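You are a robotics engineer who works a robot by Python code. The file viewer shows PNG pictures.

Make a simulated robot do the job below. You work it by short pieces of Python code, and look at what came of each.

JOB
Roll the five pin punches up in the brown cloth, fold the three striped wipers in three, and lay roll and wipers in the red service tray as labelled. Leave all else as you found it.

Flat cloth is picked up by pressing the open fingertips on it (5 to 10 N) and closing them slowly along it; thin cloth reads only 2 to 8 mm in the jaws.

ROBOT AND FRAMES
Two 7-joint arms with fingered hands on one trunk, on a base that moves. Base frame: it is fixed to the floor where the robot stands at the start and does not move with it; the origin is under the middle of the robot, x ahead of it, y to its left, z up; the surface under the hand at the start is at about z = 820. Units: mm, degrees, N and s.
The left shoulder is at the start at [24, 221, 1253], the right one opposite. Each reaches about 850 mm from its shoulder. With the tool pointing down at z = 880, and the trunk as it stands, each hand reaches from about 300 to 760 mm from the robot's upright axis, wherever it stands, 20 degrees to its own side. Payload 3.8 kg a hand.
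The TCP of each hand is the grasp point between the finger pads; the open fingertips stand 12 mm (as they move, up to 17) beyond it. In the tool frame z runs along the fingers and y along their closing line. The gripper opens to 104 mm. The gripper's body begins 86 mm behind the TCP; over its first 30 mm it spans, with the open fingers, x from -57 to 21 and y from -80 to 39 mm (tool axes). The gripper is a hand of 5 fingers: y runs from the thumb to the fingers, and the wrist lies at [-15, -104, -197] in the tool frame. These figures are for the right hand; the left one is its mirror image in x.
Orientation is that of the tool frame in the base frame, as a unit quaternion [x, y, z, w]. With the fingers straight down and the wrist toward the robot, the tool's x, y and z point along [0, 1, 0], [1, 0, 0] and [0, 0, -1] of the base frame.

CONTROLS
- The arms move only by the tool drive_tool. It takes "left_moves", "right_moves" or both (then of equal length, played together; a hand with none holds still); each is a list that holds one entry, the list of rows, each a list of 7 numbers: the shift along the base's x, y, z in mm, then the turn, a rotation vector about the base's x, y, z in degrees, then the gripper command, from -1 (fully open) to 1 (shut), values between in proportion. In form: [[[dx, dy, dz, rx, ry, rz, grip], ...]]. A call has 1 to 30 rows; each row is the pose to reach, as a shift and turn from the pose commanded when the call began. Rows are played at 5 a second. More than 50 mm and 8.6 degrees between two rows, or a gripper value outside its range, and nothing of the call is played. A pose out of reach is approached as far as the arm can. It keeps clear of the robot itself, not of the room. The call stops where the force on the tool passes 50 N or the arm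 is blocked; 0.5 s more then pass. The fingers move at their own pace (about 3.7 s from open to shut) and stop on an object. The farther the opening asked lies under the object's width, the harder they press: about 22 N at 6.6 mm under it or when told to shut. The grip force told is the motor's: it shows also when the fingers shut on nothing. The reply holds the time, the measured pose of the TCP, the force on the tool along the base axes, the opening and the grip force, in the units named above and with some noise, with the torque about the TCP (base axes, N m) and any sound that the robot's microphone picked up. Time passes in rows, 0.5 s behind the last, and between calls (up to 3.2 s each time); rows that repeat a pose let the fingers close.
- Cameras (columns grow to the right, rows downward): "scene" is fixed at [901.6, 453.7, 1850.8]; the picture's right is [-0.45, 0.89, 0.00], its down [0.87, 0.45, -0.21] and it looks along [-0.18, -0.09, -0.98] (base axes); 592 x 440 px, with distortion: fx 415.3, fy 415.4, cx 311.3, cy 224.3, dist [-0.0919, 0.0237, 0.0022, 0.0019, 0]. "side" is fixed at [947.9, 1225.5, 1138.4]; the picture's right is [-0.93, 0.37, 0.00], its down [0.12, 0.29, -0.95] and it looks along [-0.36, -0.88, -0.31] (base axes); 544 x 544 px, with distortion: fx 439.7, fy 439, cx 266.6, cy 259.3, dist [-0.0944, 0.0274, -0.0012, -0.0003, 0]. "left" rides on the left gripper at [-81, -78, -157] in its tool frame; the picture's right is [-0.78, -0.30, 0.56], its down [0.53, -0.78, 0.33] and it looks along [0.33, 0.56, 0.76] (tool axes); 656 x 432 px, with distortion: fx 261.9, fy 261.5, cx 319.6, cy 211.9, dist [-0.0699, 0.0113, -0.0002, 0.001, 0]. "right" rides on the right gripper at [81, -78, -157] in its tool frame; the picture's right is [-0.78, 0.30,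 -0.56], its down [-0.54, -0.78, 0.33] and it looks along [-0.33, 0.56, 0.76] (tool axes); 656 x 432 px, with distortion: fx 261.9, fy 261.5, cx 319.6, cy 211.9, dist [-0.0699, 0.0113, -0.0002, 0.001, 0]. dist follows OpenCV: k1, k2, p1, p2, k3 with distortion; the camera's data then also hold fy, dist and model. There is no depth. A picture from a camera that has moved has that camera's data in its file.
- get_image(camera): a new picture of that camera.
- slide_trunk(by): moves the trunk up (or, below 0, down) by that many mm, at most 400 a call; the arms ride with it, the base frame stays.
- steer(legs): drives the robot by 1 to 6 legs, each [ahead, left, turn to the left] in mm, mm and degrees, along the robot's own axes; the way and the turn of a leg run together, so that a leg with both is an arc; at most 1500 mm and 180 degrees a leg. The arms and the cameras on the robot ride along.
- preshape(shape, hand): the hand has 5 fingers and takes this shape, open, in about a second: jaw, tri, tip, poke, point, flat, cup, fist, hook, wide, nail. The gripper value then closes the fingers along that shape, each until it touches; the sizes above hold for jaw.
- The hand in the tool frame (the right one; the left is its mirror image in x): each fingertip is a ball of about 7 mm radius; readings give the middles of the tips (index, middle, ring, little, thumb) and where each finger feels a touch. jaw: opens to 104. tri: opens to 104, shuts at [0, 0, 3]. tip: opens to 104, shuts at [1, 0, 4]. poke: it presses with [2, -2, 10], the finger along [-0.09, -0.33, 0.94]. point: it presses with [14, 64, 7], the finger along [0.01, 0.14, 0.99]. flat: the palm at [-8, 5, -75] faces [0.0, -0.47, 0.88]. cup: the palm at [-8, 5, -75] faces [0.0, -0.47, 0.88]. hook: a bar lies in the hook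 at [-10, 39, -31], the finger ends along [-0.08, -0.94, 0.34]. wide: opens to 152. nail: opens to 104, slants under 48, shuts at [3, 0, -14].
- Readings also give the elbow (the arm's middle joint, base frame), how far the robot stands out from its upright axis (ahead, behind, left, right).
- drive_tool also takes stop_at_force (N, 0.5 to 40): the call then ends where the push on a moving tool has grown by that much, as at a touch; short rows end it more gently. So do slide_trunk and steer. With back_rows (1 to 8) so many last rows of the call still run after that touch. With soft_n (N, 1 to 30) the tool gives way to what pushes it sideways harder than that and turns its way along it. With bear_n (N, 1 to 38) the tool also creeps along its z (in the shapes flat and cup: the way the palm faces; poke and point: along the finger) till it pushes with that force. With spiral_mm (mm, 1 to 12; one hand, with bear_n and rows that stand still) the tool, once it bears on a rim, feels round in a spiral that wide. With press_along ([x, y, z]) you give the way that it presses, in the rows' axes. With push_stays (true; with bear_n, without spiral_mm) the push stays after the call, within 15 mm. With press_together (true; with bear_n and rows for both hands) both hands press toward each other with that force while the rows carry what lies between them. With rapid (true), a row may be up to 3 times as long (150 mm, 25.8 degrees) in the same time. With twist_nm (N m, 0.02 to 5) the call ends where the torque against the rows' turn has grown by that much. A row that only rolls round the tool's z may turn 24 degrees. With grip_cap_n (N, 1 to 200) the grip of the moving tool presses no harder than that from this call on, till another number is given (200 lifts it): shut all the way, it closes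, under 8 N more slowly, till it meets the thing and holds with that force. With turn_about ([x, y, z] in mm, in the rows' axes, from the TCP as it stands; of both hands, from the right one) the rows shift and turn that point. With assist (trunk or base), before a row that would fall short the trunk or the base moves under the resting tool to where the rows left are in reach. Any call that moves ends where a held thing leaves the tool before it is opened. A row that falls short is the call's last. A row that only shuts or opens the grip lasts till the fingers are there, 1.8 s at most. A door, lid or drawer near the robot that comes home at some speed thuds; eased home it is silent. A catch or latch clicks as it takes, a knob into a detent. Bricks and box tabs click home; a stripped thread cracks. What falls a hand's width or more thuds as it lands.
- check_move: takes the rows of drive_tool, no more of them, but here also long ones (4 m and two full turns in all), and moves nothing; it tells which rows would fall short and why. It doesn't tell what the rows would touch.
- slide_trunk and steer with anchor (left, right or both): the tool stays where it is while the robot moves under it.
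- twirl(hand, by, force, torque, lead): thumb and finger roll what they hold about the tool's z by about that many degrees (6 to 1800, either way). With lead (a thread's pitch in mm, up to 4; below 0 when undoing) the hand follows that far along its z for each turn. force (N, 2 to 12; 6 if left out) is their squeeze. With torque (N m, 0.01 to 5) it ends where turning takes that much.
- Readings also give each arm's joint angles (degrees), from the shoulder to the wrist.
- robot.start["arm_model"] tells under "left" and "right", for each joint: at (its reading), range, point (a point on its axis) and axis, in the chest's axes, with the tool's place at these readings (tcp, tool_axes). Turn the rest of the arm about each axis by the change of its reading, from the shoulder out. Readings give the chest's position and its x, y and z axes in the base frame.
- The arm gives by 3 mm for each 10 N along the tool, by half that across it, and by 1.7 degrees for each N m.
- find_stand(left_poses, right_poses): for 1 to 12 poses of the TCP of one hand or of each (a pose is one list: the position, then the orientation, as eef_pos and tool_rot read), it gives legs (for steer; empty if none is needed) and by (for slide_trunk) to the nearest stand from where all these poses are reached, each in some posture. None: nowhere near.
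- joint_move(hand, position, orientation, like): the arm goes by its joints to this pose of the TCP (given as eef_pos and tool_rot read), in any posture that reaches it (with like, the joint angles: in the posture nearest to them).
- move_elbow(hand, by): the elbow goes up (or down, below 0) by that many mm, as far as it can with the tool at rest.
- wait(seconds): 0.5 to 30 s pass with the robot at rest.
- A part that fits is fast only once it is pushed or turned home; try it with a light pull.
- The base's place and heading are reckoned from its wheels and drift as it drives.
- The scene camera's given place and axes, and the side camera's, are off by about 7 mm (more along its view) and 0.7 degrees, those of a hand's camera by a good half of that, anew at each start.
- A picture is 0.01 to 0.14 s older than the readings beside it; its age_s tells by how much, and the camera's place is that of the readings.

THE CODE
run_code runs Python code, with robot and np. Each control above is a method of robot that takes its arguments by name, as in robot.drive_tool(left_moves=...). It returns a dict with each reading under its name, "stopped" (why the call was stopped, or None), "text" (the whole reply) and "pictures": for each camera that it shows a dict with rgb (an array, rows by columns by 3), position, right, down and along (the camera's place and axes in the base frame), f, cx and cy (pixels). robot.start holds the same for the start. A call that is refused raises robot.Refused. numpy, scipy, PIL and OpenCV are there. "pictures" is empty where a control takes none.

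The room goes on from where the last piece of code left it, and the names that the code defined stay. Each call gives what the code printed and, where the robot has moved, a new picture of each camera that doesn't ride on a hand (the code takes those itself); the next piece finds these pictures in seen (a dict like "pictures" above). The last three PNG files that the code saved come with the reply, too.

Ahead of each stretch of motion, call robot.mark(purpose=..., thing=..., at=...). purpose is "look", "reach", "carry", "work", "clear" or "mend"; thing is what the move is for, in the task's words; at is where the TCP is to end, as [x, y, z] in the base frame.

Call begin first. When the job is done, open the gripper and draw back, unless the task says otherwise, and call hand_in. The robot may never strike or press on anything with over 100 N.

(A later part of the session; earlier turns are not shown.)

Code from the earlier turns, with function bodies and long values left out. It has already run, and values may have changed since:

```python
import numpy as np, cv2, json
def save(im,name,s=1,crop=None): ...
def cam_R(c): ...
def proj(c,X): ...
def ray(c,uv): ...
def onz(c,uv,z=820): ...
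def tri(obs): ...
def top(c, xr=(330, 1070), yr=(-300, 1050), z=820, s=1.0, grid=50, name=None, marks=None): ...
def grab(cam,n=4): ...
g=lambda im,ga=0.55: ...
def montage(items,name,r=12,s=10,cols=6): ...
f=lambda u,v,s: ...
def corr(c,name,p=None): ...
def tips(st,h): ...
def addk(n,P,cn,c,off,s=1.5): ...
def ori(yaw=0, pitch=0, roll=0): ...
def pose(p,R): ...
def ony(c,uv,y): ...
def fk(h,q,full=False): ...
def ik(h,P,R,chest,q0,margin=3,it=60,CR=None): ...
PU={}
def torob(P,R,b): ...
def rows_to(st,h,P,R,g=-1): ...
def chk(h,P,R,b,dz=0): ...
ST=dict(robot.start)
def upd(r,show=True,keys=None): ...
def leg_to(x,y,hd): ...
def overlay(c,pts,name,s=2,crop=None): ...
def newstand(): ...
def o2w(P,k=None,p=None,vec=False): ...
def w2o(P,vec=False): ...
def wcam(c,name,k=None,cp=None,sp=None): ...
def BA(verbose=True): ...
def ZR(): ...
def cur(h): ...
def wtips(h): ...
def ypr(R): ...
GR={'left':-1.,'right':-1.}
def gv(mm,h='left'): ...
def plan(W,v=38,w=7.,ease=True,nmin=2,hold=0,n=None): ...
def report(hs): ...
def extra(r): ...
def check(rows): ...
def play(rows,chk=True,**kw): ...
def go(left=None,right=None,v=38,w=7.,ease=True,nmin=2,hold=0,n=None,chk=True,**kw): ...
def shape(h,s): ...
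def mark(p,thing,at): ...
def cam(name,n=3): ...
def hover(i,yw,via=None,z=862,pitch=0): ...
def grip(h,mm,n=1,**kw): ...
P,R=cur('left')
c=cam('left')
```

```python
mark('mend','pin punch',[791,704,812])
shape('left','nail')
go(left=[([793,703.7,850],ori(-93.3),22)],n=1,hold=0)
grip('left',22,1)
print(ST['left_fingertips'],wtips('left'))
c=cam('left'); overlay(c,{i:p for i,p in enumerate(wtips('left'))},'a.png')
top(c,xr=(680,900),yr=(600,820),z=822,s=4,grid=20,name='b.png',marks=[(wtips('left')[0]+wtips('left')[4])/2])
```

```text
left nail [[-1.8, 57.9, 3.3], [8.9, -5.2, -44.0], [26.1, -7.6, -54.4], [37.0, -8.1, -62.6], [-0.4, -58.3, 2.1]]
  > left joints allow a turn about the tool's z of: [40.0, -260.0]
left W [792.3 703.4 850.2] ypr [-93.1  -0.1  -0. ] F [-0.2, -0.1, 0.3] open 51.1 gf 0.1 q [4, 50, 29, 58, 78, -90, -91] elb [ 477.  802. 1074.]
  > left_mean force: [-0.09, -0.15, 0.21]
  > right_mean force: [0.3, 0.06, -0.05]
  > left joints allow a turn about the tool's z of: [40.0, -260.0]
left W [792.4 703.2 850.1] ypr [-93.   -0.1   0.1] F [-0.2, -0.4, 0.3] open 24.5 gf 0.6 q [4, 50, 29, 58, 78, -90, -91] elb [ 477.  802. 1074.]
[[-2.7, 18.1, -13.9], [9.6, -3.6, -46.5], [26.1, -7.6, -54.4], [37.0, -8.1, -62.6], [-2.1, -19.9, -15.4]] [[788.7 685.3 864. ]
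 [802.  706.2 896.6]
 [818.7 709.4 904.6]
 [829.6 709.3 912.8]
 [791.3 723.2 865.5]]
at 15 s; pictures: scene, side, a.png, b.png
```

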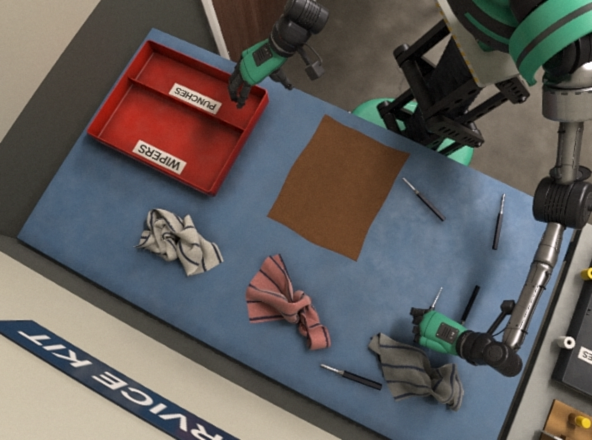

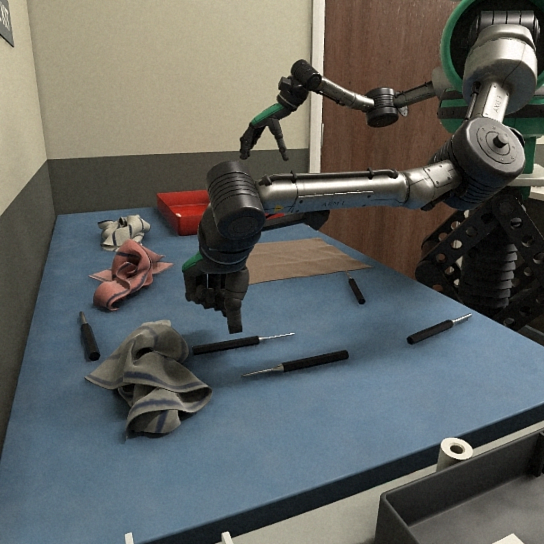

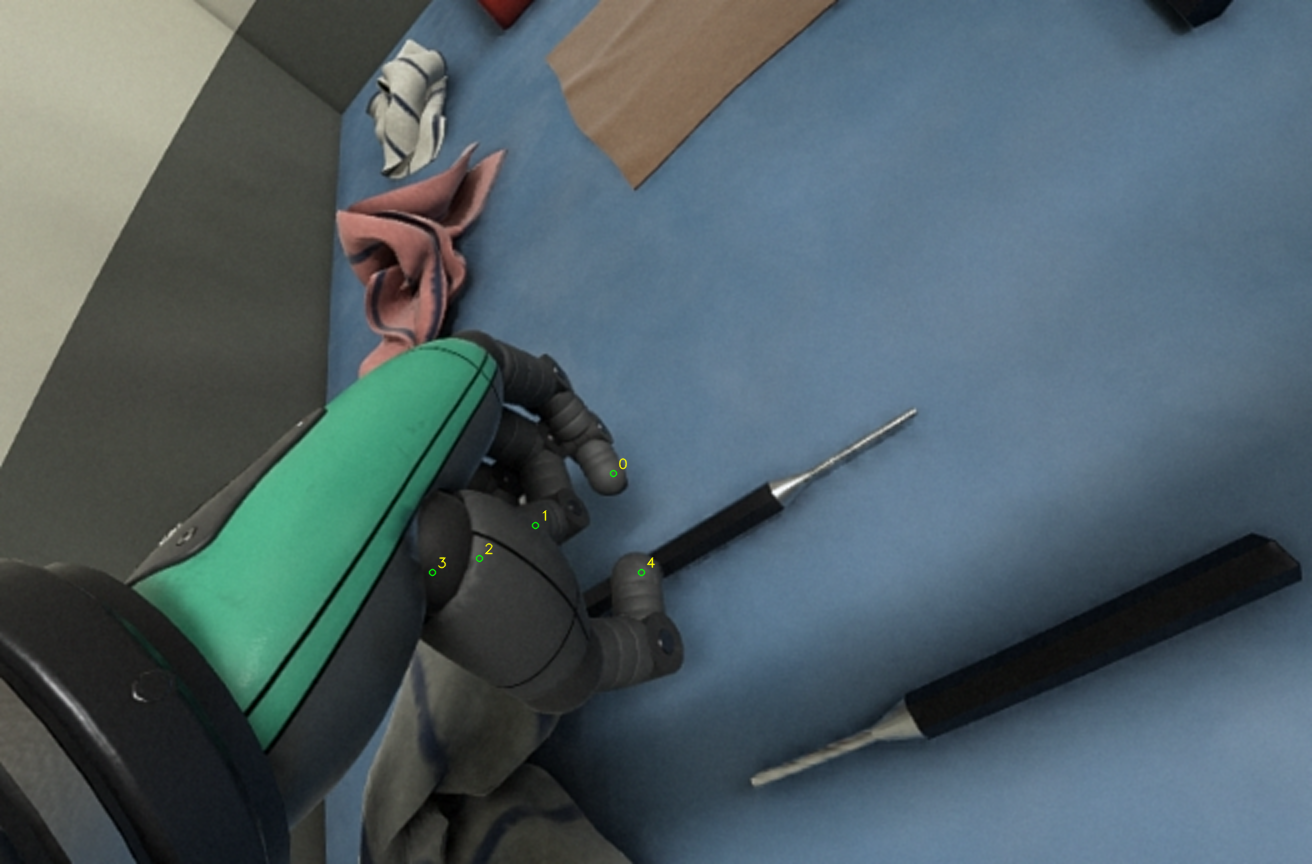

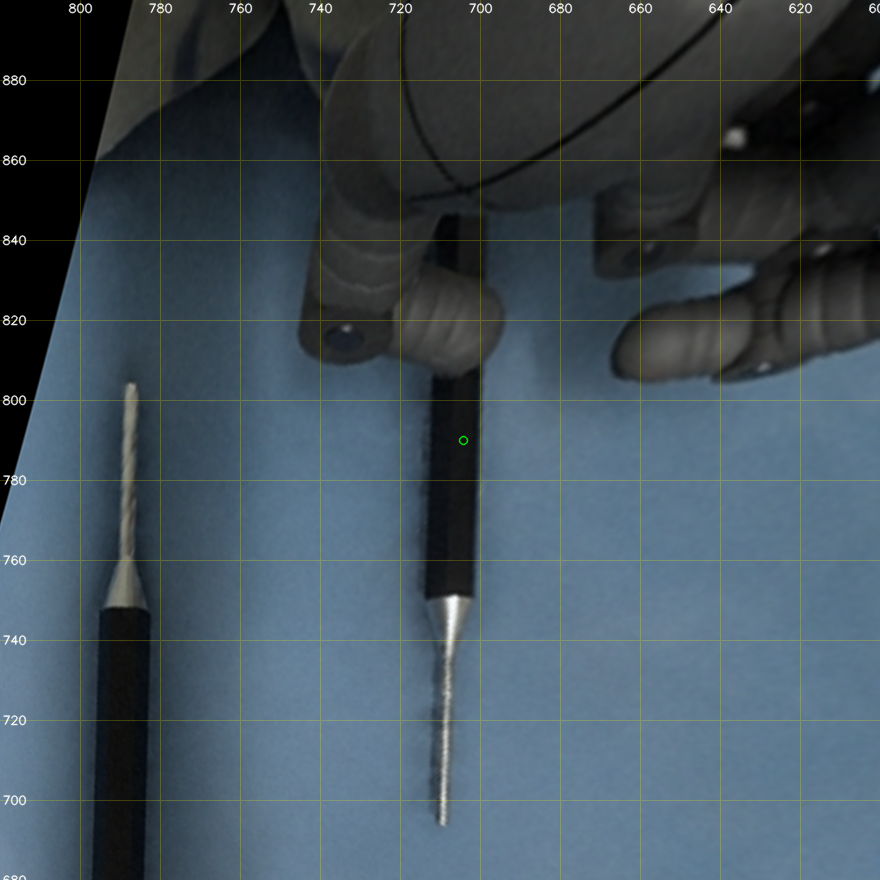

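```python
NO=np.array([-2.4,-0.9,-14.6])
def npose(xy,z,R): return np.r_[xy,z]-R.apply(NO)
R=ori(-93.3); t=np.array([793.5,706])
go(left=[(npose(t,845,R),R,22),(npose(t,828,R),R,22)],v=14)
def bear(h,N,mm=None,n=4,**kw):
    g_=GR[h] if mm is None else gv(mm,h); GR[h]=g_
    r=upd(robot.drive_tool(**{h+'_moves':[[[0,0,0,0,0,0,g_]]*n]},bear_n=N,**kw),False); extra(r); report([h]); return r
bear('left',3,n=6)
print(ST['left_fingertips'],wtips('left')[[0,4]])
```

```text
> left joints allow a turn about the tool's z of: [20.0, -240.0]
left W [796.7 705.7 813.4] ypr [-93.6  -0.2  -0. ] F [-0.1, 0.1, 0.1] open 22.7 gf 0.0 q [10, 49, 24, 48, 76, -87, -98] elb [ 488.  787. 1074.]
  > left_mean force: [-0.08, 0.01, 0.52]
  > left_touch: [[-5.9, 14.3, -6.6], -, -, -, [-1.9, -19.1, -7.2]]
  > right_mean force: [0.3, 0.01, -0.08]
  > left joints allow a turn about the tool's z of: [20.0, -230.0]
left W [796.8 705.1 807.9] ypr [-93.6  -0.1   0.1] F [-0.1, -0.1, 2.3] open 23.0 gf 0.0 q [10, 49, 24, 47, 76, -86, -99] elb [ 490.  784. 1074.]
[[-2.9, 18.6, -15.0], [9.6, -3.6, -46.5], [26.1, -7.6, -54.4], [37.0, -8.1, -62.6], [-1.7, -19.1, -14.6]] [[792.7 686.7 822.9]
 [796.3 724.2 822.5]]
at 18 s; pictures: scene, side
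```

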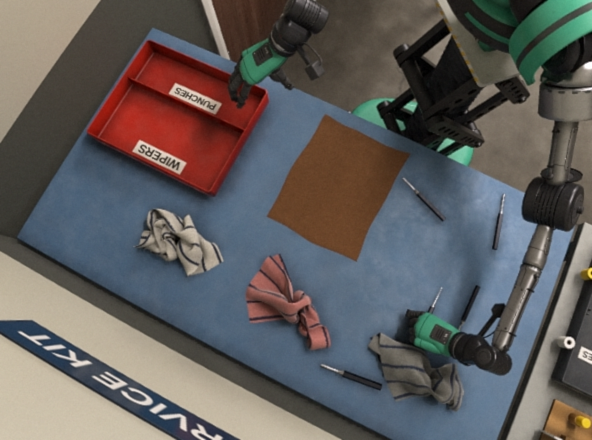

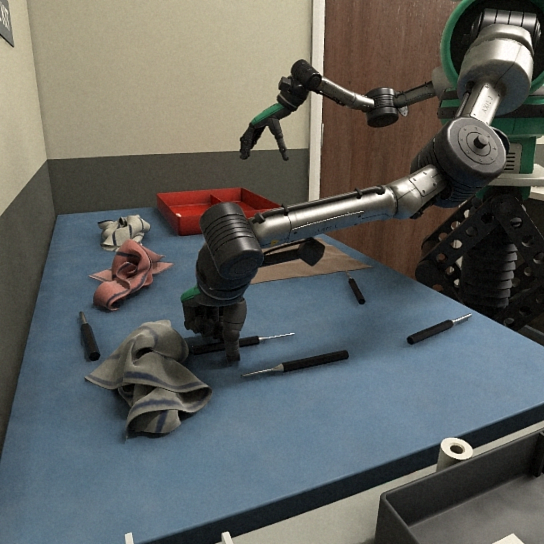

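```python
r=bear('left',3,0,n=3,grip_cap_n=5)
print(ST['left_fingertips'])
c=cam('left'); save(c['rgb'],'a.png',4,crop=(230,150,500,380))
```

```text
> left_mean force: [0.28, -0.62, 2.58]
  > left_touch: [[-5.1, 7.7, -10.5], -, -, -, [-3.0, -7.1, -13.1]]
  > right_mean force: [0.3, -0.04, -0.1]
  > left joints allow a turn about the tool's z of: [20.0, -230.0]
left W [796.9 705.1 807.4] ypr [-93.5  -0.1   0.1] F [0.6, -0.6, 3.2] open 9.4 gf 5.0 q [10, 48, 24, 47, 76, -86, -99] elb [ 490.  784. 1073.]
[[-4.8, 9.7, -13.6], [7.9, -3.5, -55.9], [24.5, -6.7, -63.3], [36.6, -6.7, -68.3], [-3.3, -13.3, -15.8]]
at 20 s; pictures: scene, side, a.png
```

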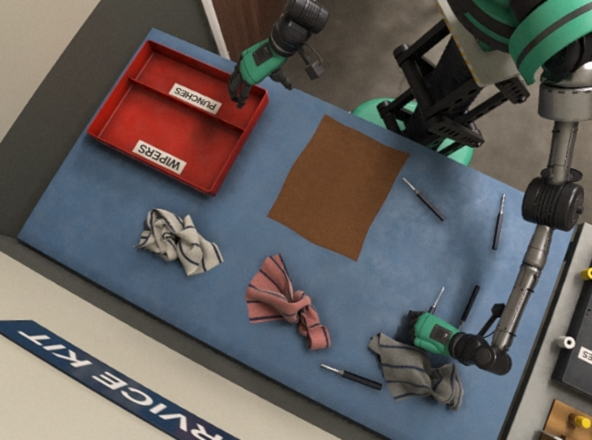

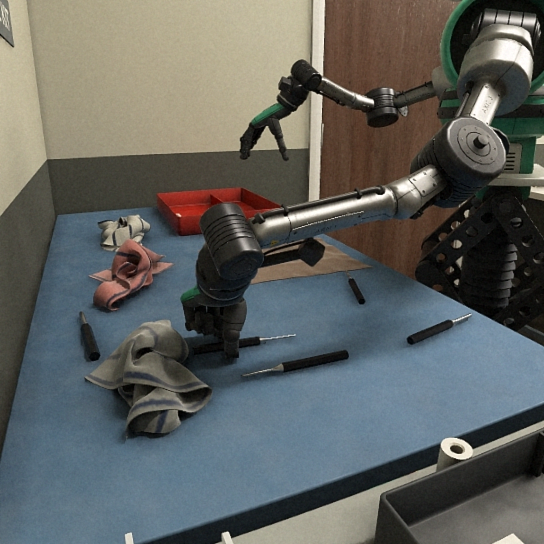

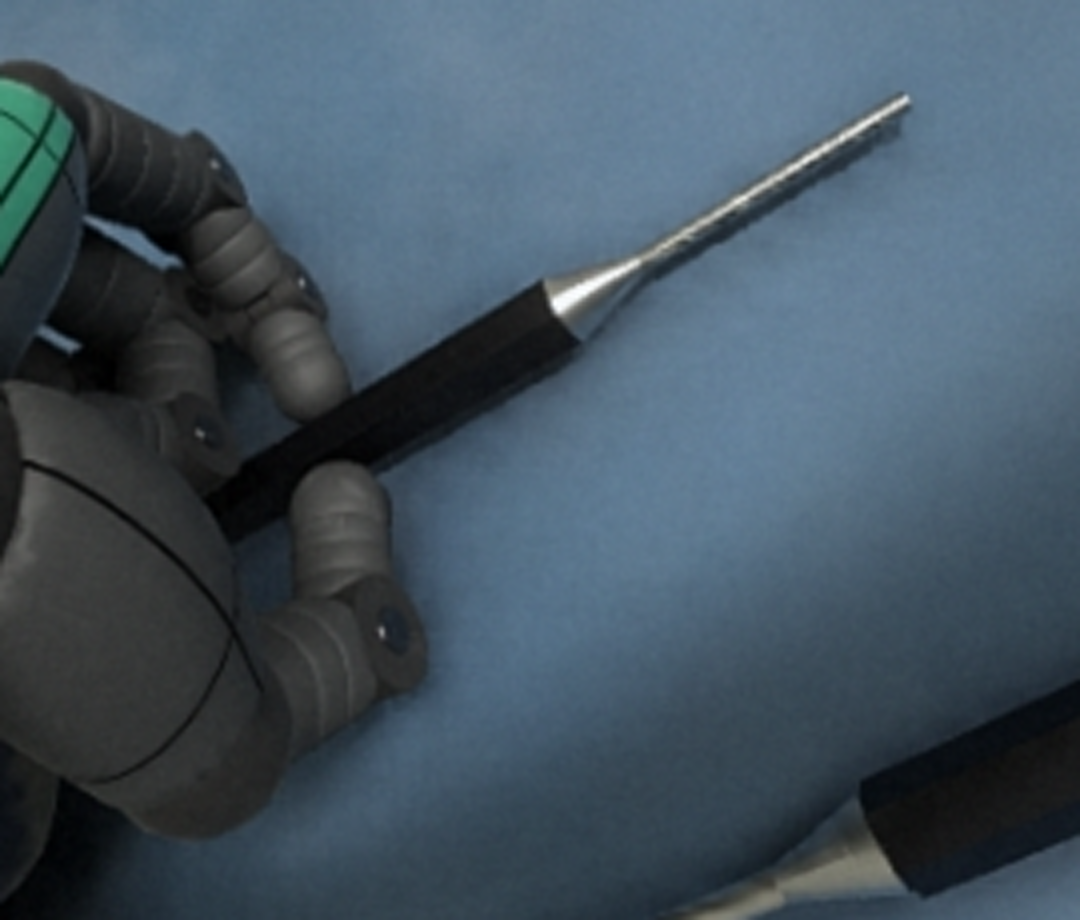

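```python
mark('carry','pin punch',[492,376,811])
P,R=cur('left')
go(left=[(P+[0,0,32],R,0)],n=4,ease=False)
c=cam('left'); save(c['rgb'],'a.png',4,crop=(230,150,500,380))
c2=cam('side'); save(c2['rgb'],'b.png',6,crop=(160,270,320,380))
```

```text
> left_touch: [[-0.3, 4.2, -9.0], -, -, -, [-2.6, -6.7, -9.1]]
  > left joints allow a turn about the tool's z of: [30.0, -250.0]
left W [796.6 706.1 838.5] ypr [-93.6   0.1  -0.3] F [0.1, 0.7, -0.7] open 6.1 gf 4.9 q [7, 50, 27, 53, 77, -90, -94] elb [ 485.  795. 1077.]
at 22 s; pictures: scene, side, a.png, b.png
```

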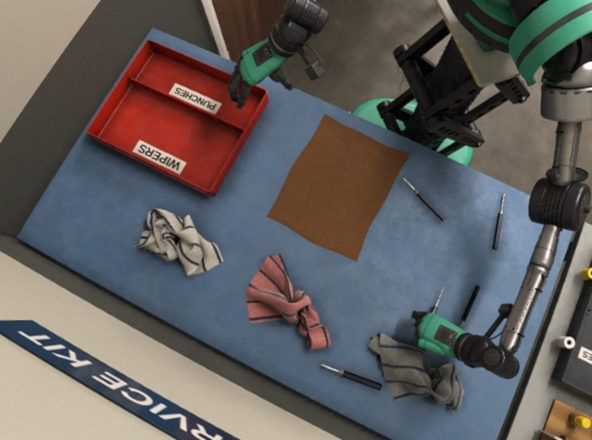

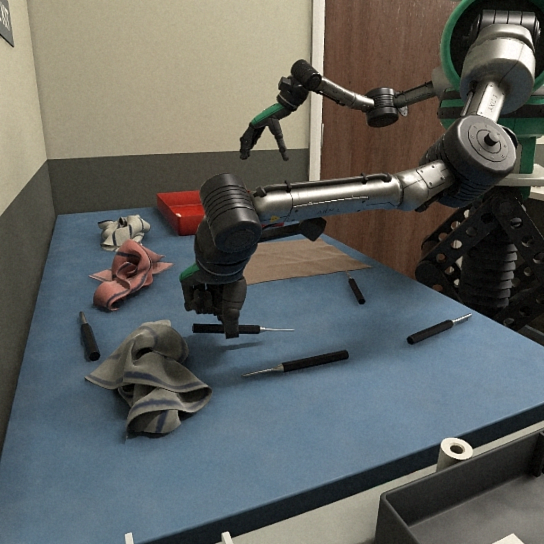

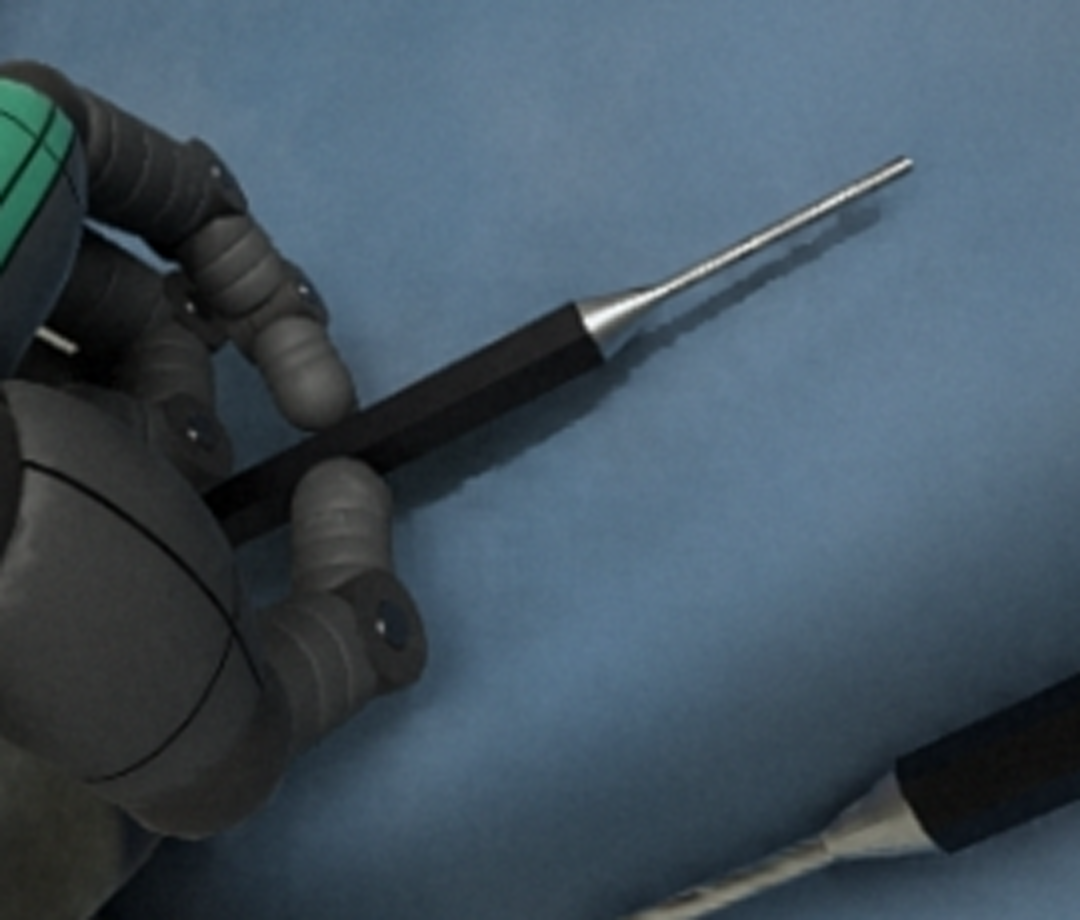

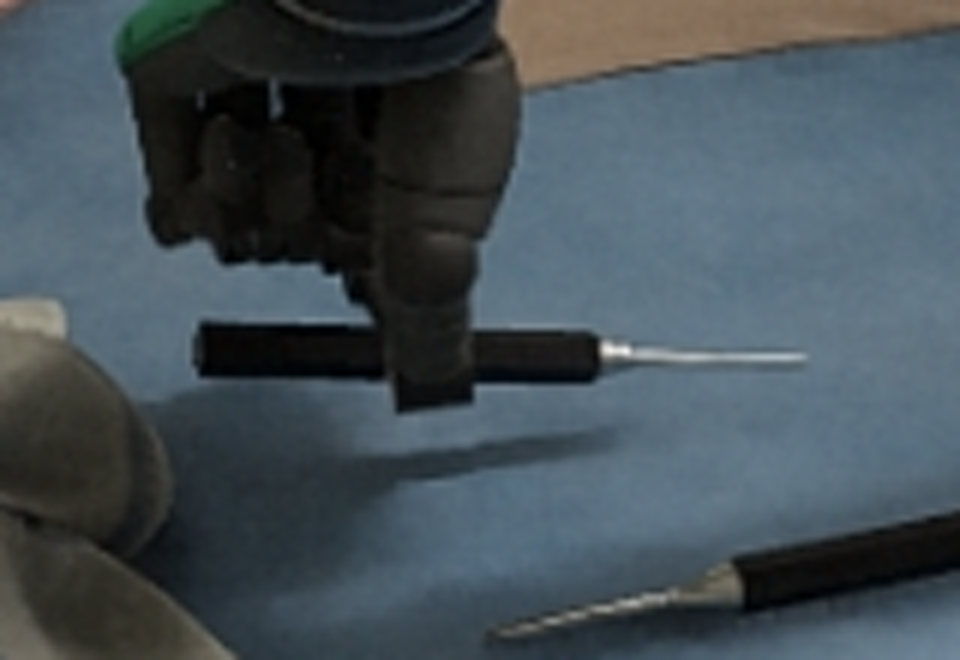

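```python
def punch_in_hand(c,uvs,z): return onz(c,uvs,z)
R0_=ori(0)
go(left=[([690,600,848],ori(-68),0),([570,440,845],ori(-25),0),(npose([494,380],843,R0_),R0_,0)],v=28,w=6)
c=cam('left'); save(c['rgb'],'a.png',2)
top(cam('scene'),xr=(380,760),yr=(200,560),z=830,s=2.5,grid=20,name='b.png')
```

```text
> left_touch: [[-0.6, 2.9, -8.9], -, -, -, [-4.1, -8.2, -10.2]]
  > left joints allow a turn about the tool's z of: [290.0, -30.0]
left W [494.3 381.1 827.9] ypr [-0.1 -0.1  0.1] F [-0.4, 0.6, -0.1] open 5.8 gf 5.1 q [-10, 9, -27, 122, -33, -93, 67] elb [291. 705. 963.]
at 26 s; pictures: scene, side, a.png, b.png
```

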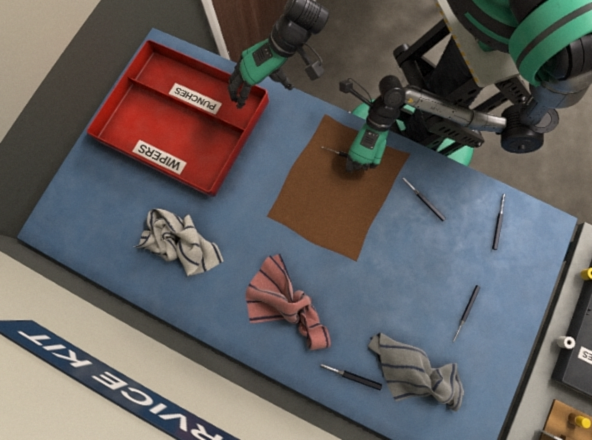

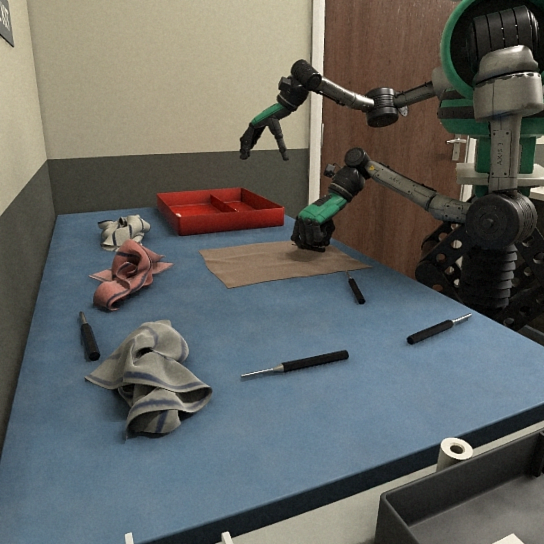

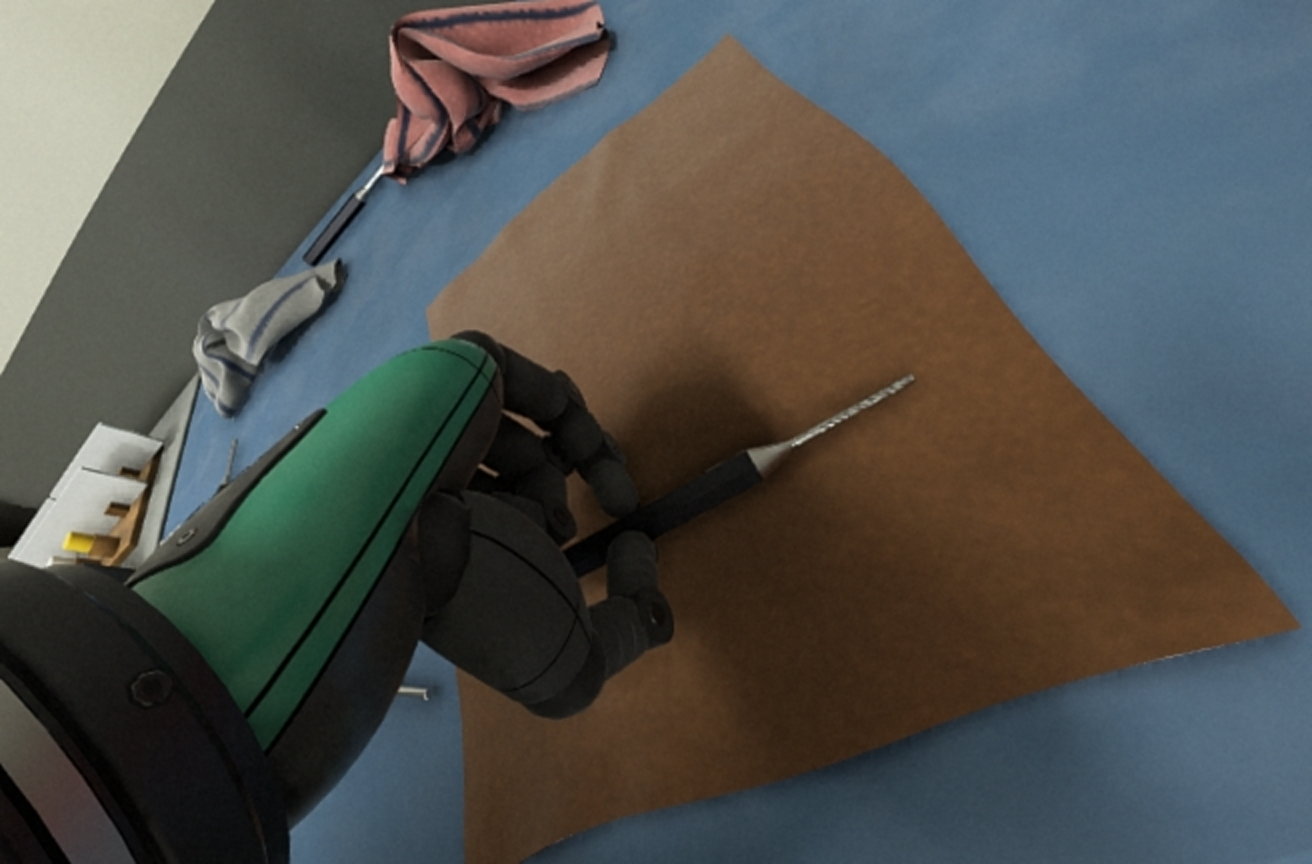

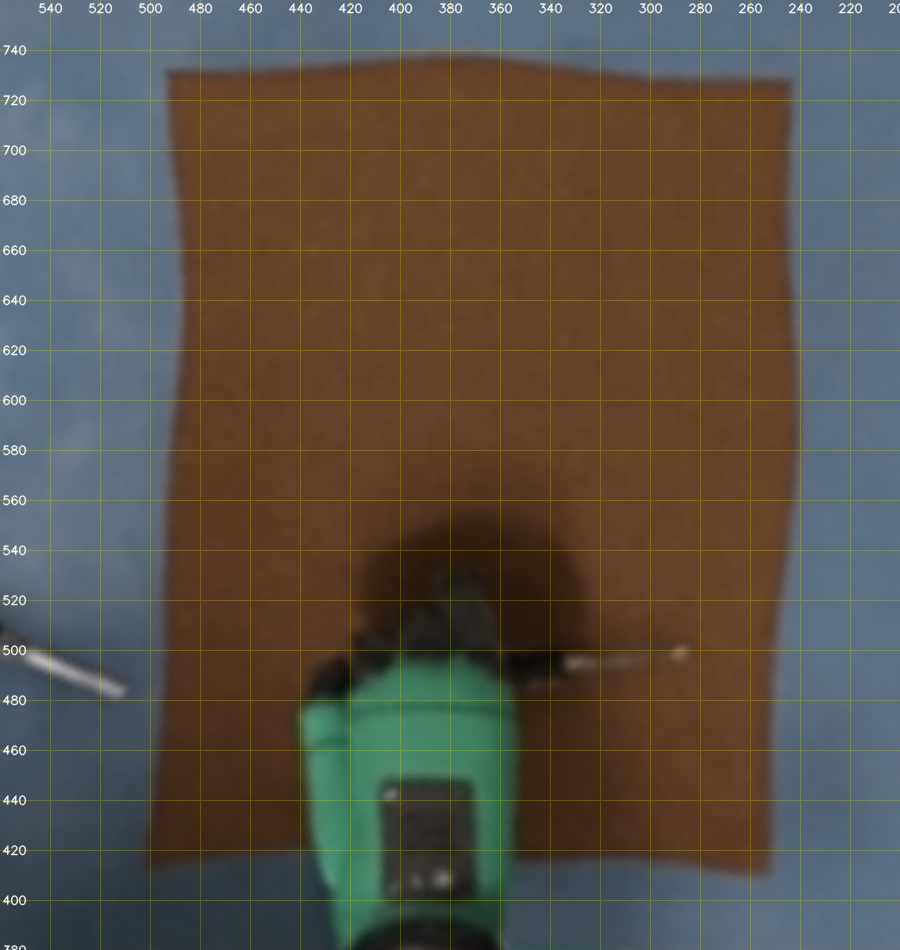

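```python
R=ori(-2.5)
go(left=[(npose([493,383],827,R),R,0)],v=6,n=4)
grip('left',20,1)
mark('reach','pin punch',[*PU[4]['g'],810])
def hover(i,yw,via=None,z=858,pitch=0,gd=56):
    h=PU[i]['h'];d=PU[i]['d']; g_=h+gd*d; R=ori(yw,pitch)
    mark('reach','pin punch',npose(g_,823,R))
    wp=(via or [])+[(npose(g_,z+22,R),R,23),(npose(g_,z,R),R,23)]
    go(left=wp); print(ST['left_fingertips'])
    c=cam('left'); 
    top(c,xr=(g_[0]-110,g_[0]+110),yr=(g_[1]-110,g_[1]+110),z=822,s=4,grid=10*2,name='b.png',marks=[h,g_,h+150*d])
    return c
P,R=cur('left')
c=hover(4,PU[4]['ang']-90,via=[(P+[0,0,25],R,22),([570,440,870],ori(-25),23),([670,620,880],ori(-70),23)])
top(cam('scene'),xr=(380,760),yr=(200,560),z=824,s=2.5,grid=20,name='a.png')
```

```text
> left_touch: [[-0.8, 2.5, -8.4], -, -, -, [-1.6, -7.8, -10.1]]
  > left joints allow a turn about the tool's z of: [280.0, -30.0]
left W [494.7 385.7 813.5] ypr [-2.4 -0.1  0.1] F [-0.5, -0.1, 1.2] open 6.1 gf 4.9 q [-11, 12, -28, 121, -31, -90, 69] elb [300. 719. 967.]
  > left_mean force: [-0.13, -0.06, 0.6]
  > right_mean force: [0.09, -0.06, -0.13]
  > left joints allow a turn about the tool's z of: [280.0, -30.0]
left W [494.4 385.8 813. ] ypr [-2.4 -0.2  0.1] F [-0.1, 0.1, 0.3] open 20.5 gf 0.1 q [-11, 12, -28, 121, -31, -90, 69] elb [300. 719. 966.]
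  > left joints allow a turn about the tool's z of: [100.0, -310.0]
left W [710.8 788.2 843.5] ypr [-91.6   0.2  -0.1] F [0.0, -0.1, 0.5] open 22.3 gf 0.0 q [-40, 54, 42, 73, 105, -78, -95] elb [ 402.  897. 1125.]
[[-2.8, 17.8, -13.5], [7.4, -4.8, -47.4], [25.1, -7.1, -56.7], [36.1, -9.4, -62.2], [-3.3, -18.7, -14.9]]
at 33 s; pictures: scene, side, b.png, a.png
```

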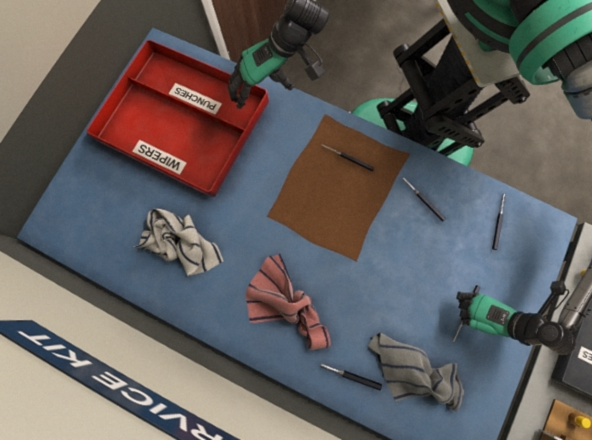

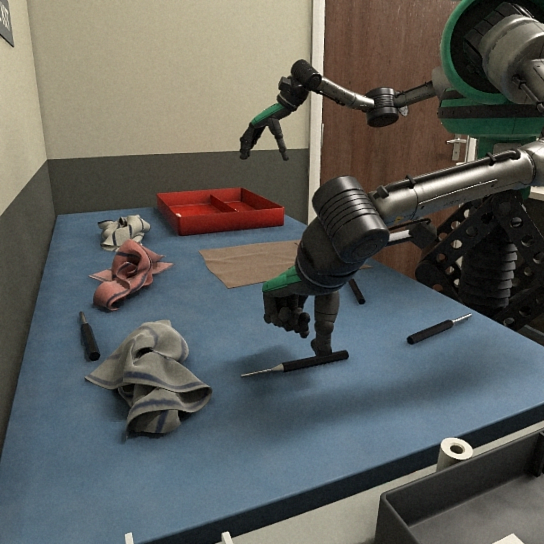

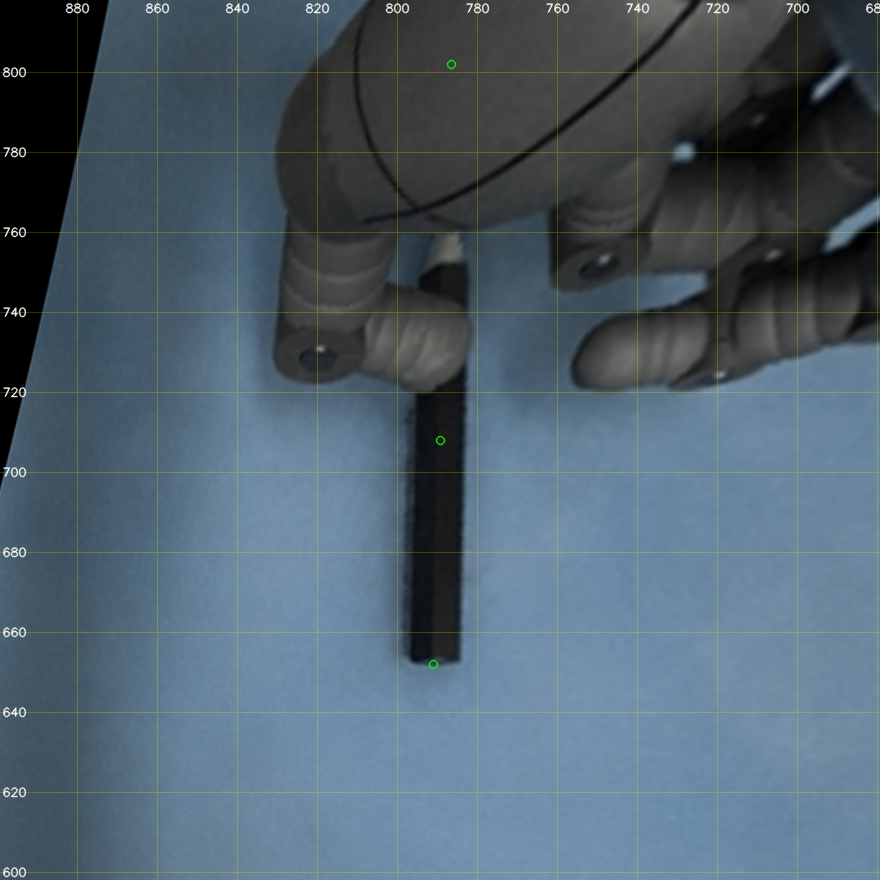

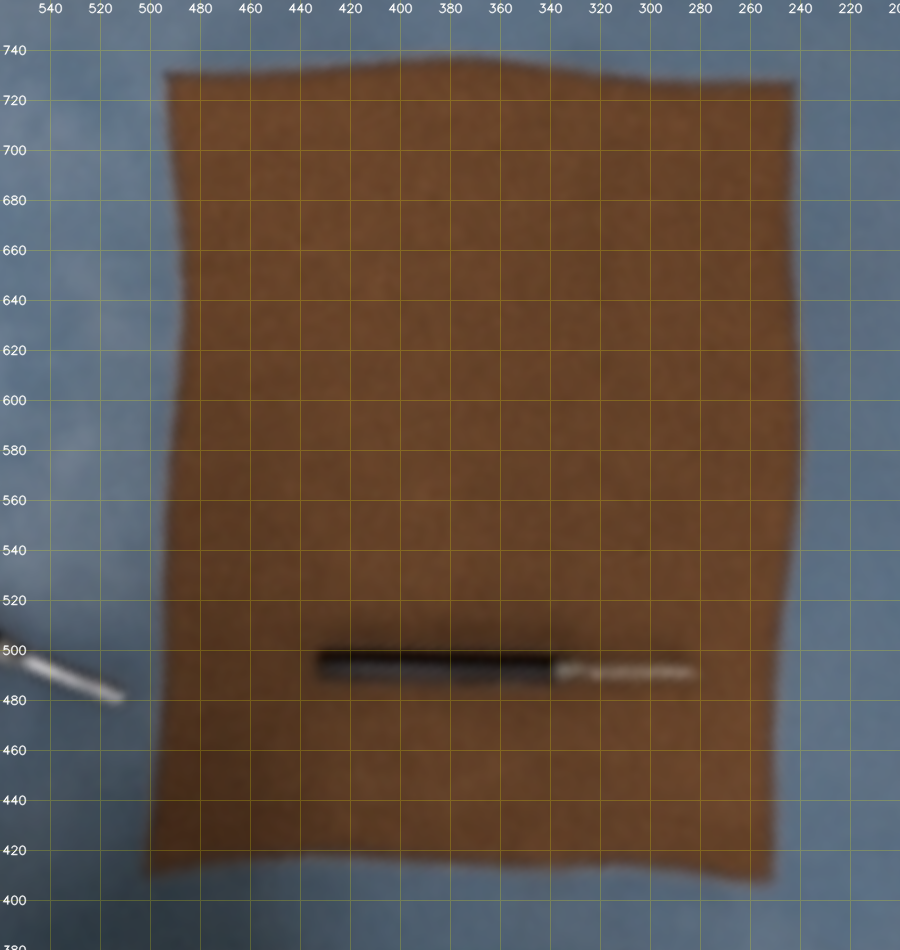

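```python
NO=np.array([-3.4,-1.3,-14.6])
def pick(t,R):
    go(left=[(npose(t,842,R),R,23),(npose(t,825.5,R),R,23)],v=14)
    bear('left',3,n=5)
    bear('left',3,0,n=3,grip_cap_n=5)
    print(ST['left_fingertips'])
    if ST['left_opening']<5: print('THIN'); return False
    P,R=cur('left')
    r=go(left=[(P+[0,0,32],R,0)],n=4,ease=False)
    c=cam('left'); save(c['rgb'],'a.png',3,crop=(200,150,500,380))
    return r['stopped'] is None and ST['left_opening']>3
ok=pick(np.array([708.5,789.5]),ori(-91.5))
mark('carry','pin punch',[507,372,825])
```

```text
> left joints allow a turn about the tool's z of: [90.0, -300.0]
left W [711.1 788.7 810.5] ypr [-91.6  -0.1   0.2] F [-0.1, 0.0, 0.6] open 22.3 gf 0.0 q [-35, 54, 36, 69, 104, -75, -98] elb [ 407.  887. 1113.]
  > left_mean force: [-0.45, 0.07, 1.9]
  > left_touch: [[-5.9, 14.0, -6.6], -, -, -, [-2.8, -18.5, -7.5]]
  > right_mean force: [0.08, -0.18, 0.01]
  > left joints allow a turn about the tool's z of: [90.0, -300.0]
left W [711.4 788.4 808.7] ypr [-91.6  -0.    0.2] F [-0.4, 0.7, 3.5] open 22.7 gf 0.0 q [-35, 54, 36, 68, 104, -75, -99] elb [ 408.  887. 1112.]
  > left_mean force: [-0.66, -0.08, 3.73]
  > left_touch: [[-3.9, 7.4, -11.0], -, -, -, [-3.1, -7.9, -12.4]]
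  > right_mean force: [0.06, -0.18, 0.03]
  > left joints allow a turn about the tool's z of: [90.0, -300.0]
left W [711.4 788.  808.6] ypr [-91.6  -0.    0.2] F [-0.7, 0.0, 3.5] open 8.6 gf 4.6 q [-35, 54, 36, 68, 104, -75, -99] elb [ 408.  886. 1112.]
[[-4.2, 10.0, -14.0], [8.4, -3.0, -56.4], [24.5, -5.1, -62.8], [37.2, -5.6, -69.3], [-2.0, -13.5, -15.7]]
  > left_touch: [[-1.0, 3.7, -8.0], -, -, -, [-3.4, -6.5, -9.3]]
  > left joints allow a turn about the tool's z of: [100.0, -310.0]
left W [711.6 788.5 840.7] ypr [-91.6  -0.    0.2] F [-0.3, -0.2, -0.5] open 5.4 gf 5.0 q [-39, 54, 42, 73, 104, -78, -95] elb [ 401.  895. 1121.]
at 39 s; pictures: scene, side, a.png
```

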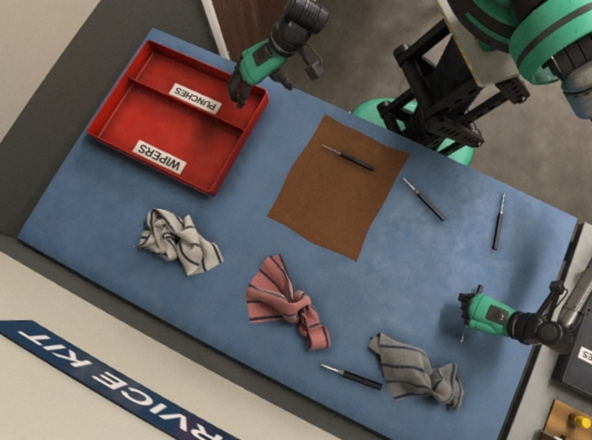

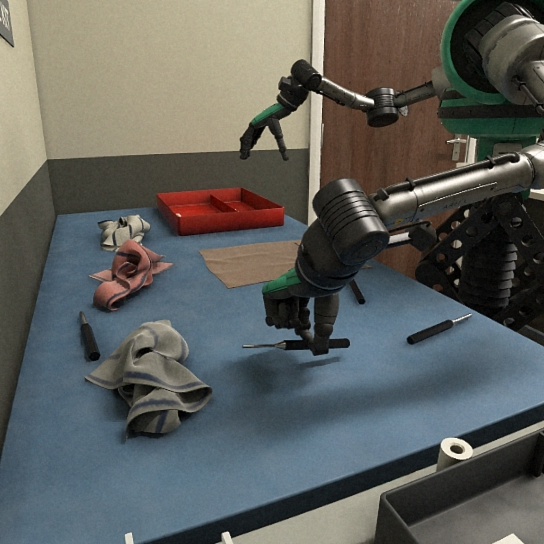

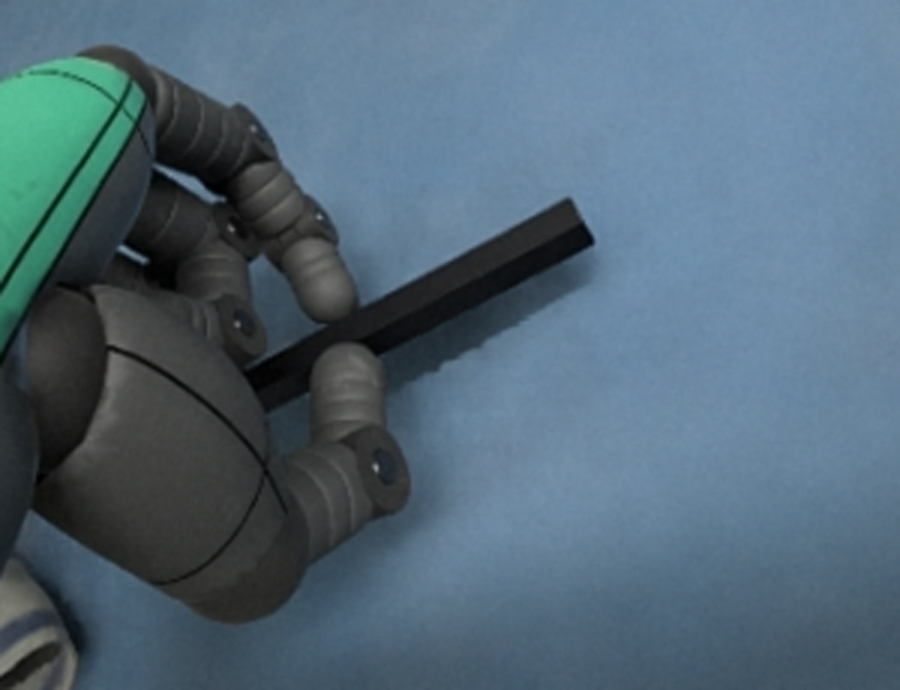

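```python
R=ori(-1)
go(left=[([670,640,852],ori(-70),0),([570,440,848],ori(-25),0),(npose([509,376],850,R),R,0),(npose([508,374],835,R),R,0)],v=28,w=6)
c=cam('left'); save(c['rgb'],'a.png',3,crop=(200,130,540,380))
top(c,xr=(440,580),yr=(260,480),z=828,s=4,grid=20,name='b.png')
```

```text
> left_touch: [[-1.2, 4.4, -8.3], -, -, -, [-1.3, -8.9, -7.9]]
  > left joints allow a turn about the tool's z of: [280.0, -40.0]
left W [509.2 377.1 820.6] ypr [-1.  -0.2 -0.3] F [-0.1, 0.1, 2.4] open 5.4 gf 5.2 q [-7, 13, -28, 119, -28, -93, 70] elb [317. 708. 964.]
at 43 s; pictures: scene, side, a.png, b.png
```

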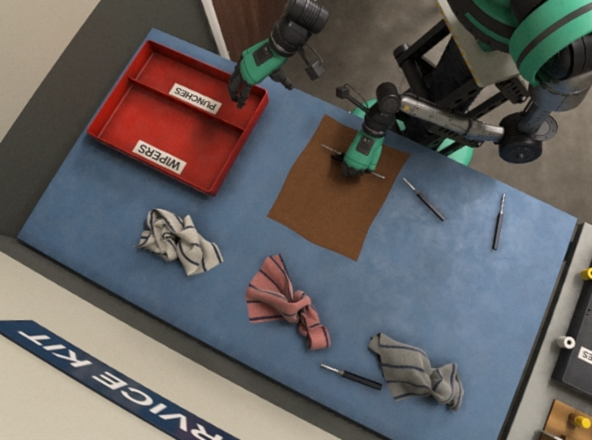

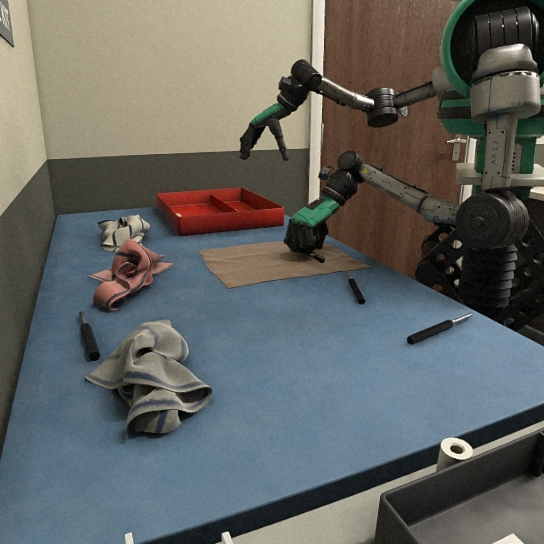

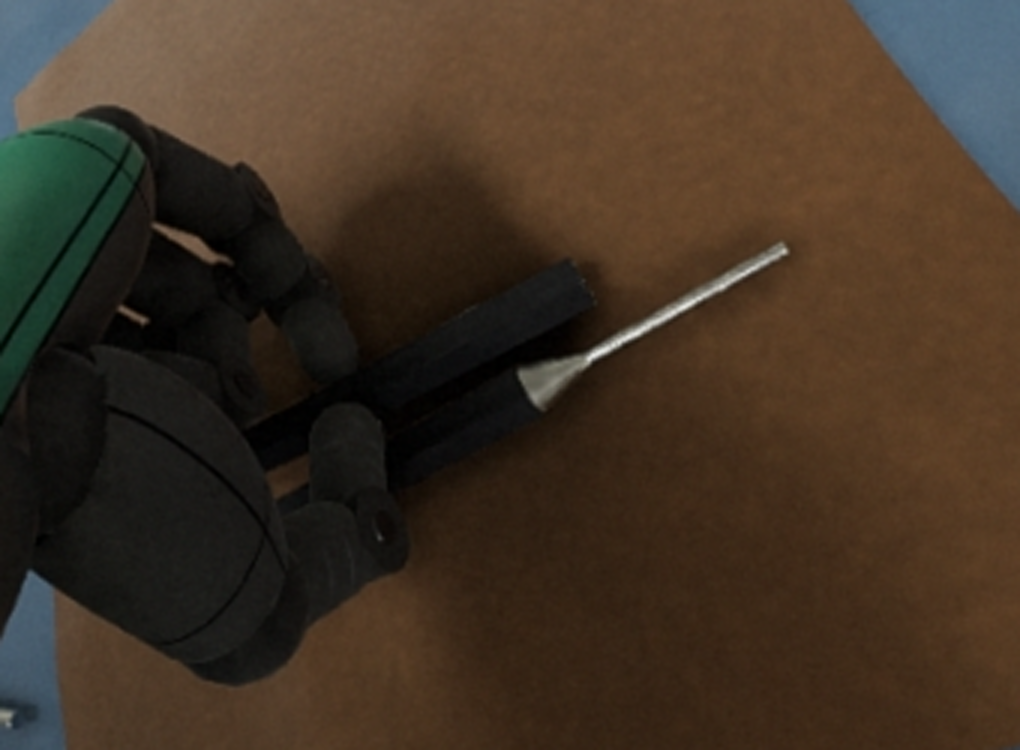

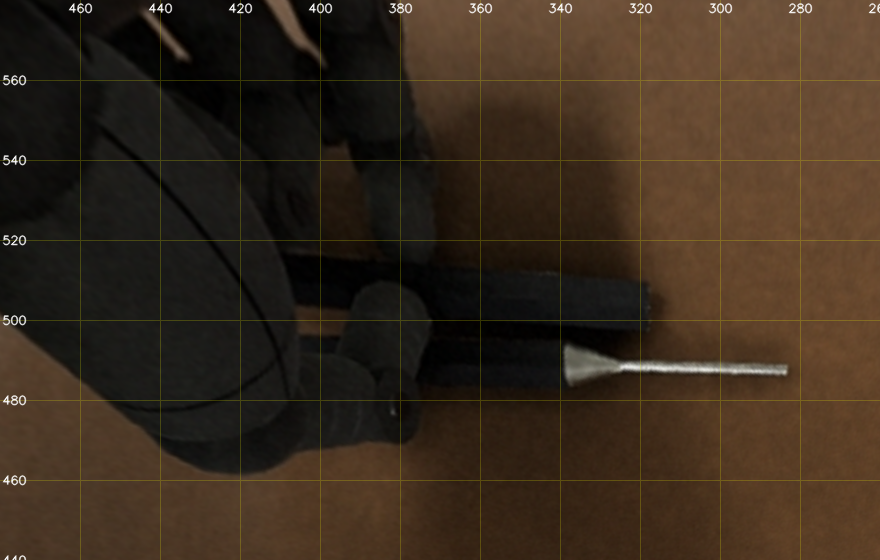

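```python
grip('left',18,1)
P,R=cur('left')
c=hover(5,PU[5]['ang']+90,via=[(P+[0,0,25],R,20),([640,440,900],ori(0),23),([860,570,925],ori(4),23)],gd=56)
top(cam('scene'),xr=(380,760),yr=(200,560),z=824,s=2.5,grid=20,name='a.png')
save(c['rgb'],'c.png',2)
```

```text
> left_mean force: [0.08, 0.02, 2.55]
  > left_touch: [-, -, -, -, [0.0, -21.6, -7.7]]
  > right_mean force: [0.12, -0.28, -0.01]
  > left joints allow a turn about the tool's z of: [280.0, -40.0]
left W [509.2 377.1 820.3] ypr [-1.  -0.3 -0.2] F [0.3, -0.2, 2.0] open 23.0 gf 0.0 q [-7, 13, -28, 119, -28, -93, 69] elb [317. 708. 964.]
  > left joints allow a turn about the tool's z of: [20.0, -20.0]
left W [980.3 620.5 842.7] ypr [6.1 0.2 0.2] F [-0.4, 0.0, 0.2] open 22.7 gf 0.0 q [44, 38, 6, 33, 10, -49, 21] elb [ 548.  669. 1101.]
[[-2.3, 19.7, -12.7], [8.3, -4.1, -47.0], [25.4, -7.0, -55.4], [35.4, -7.9, -61.7], [-2.4, -18.6, -15.4]]
at 49 s; pictures: scene, side, b.png, a.png, c.png
```

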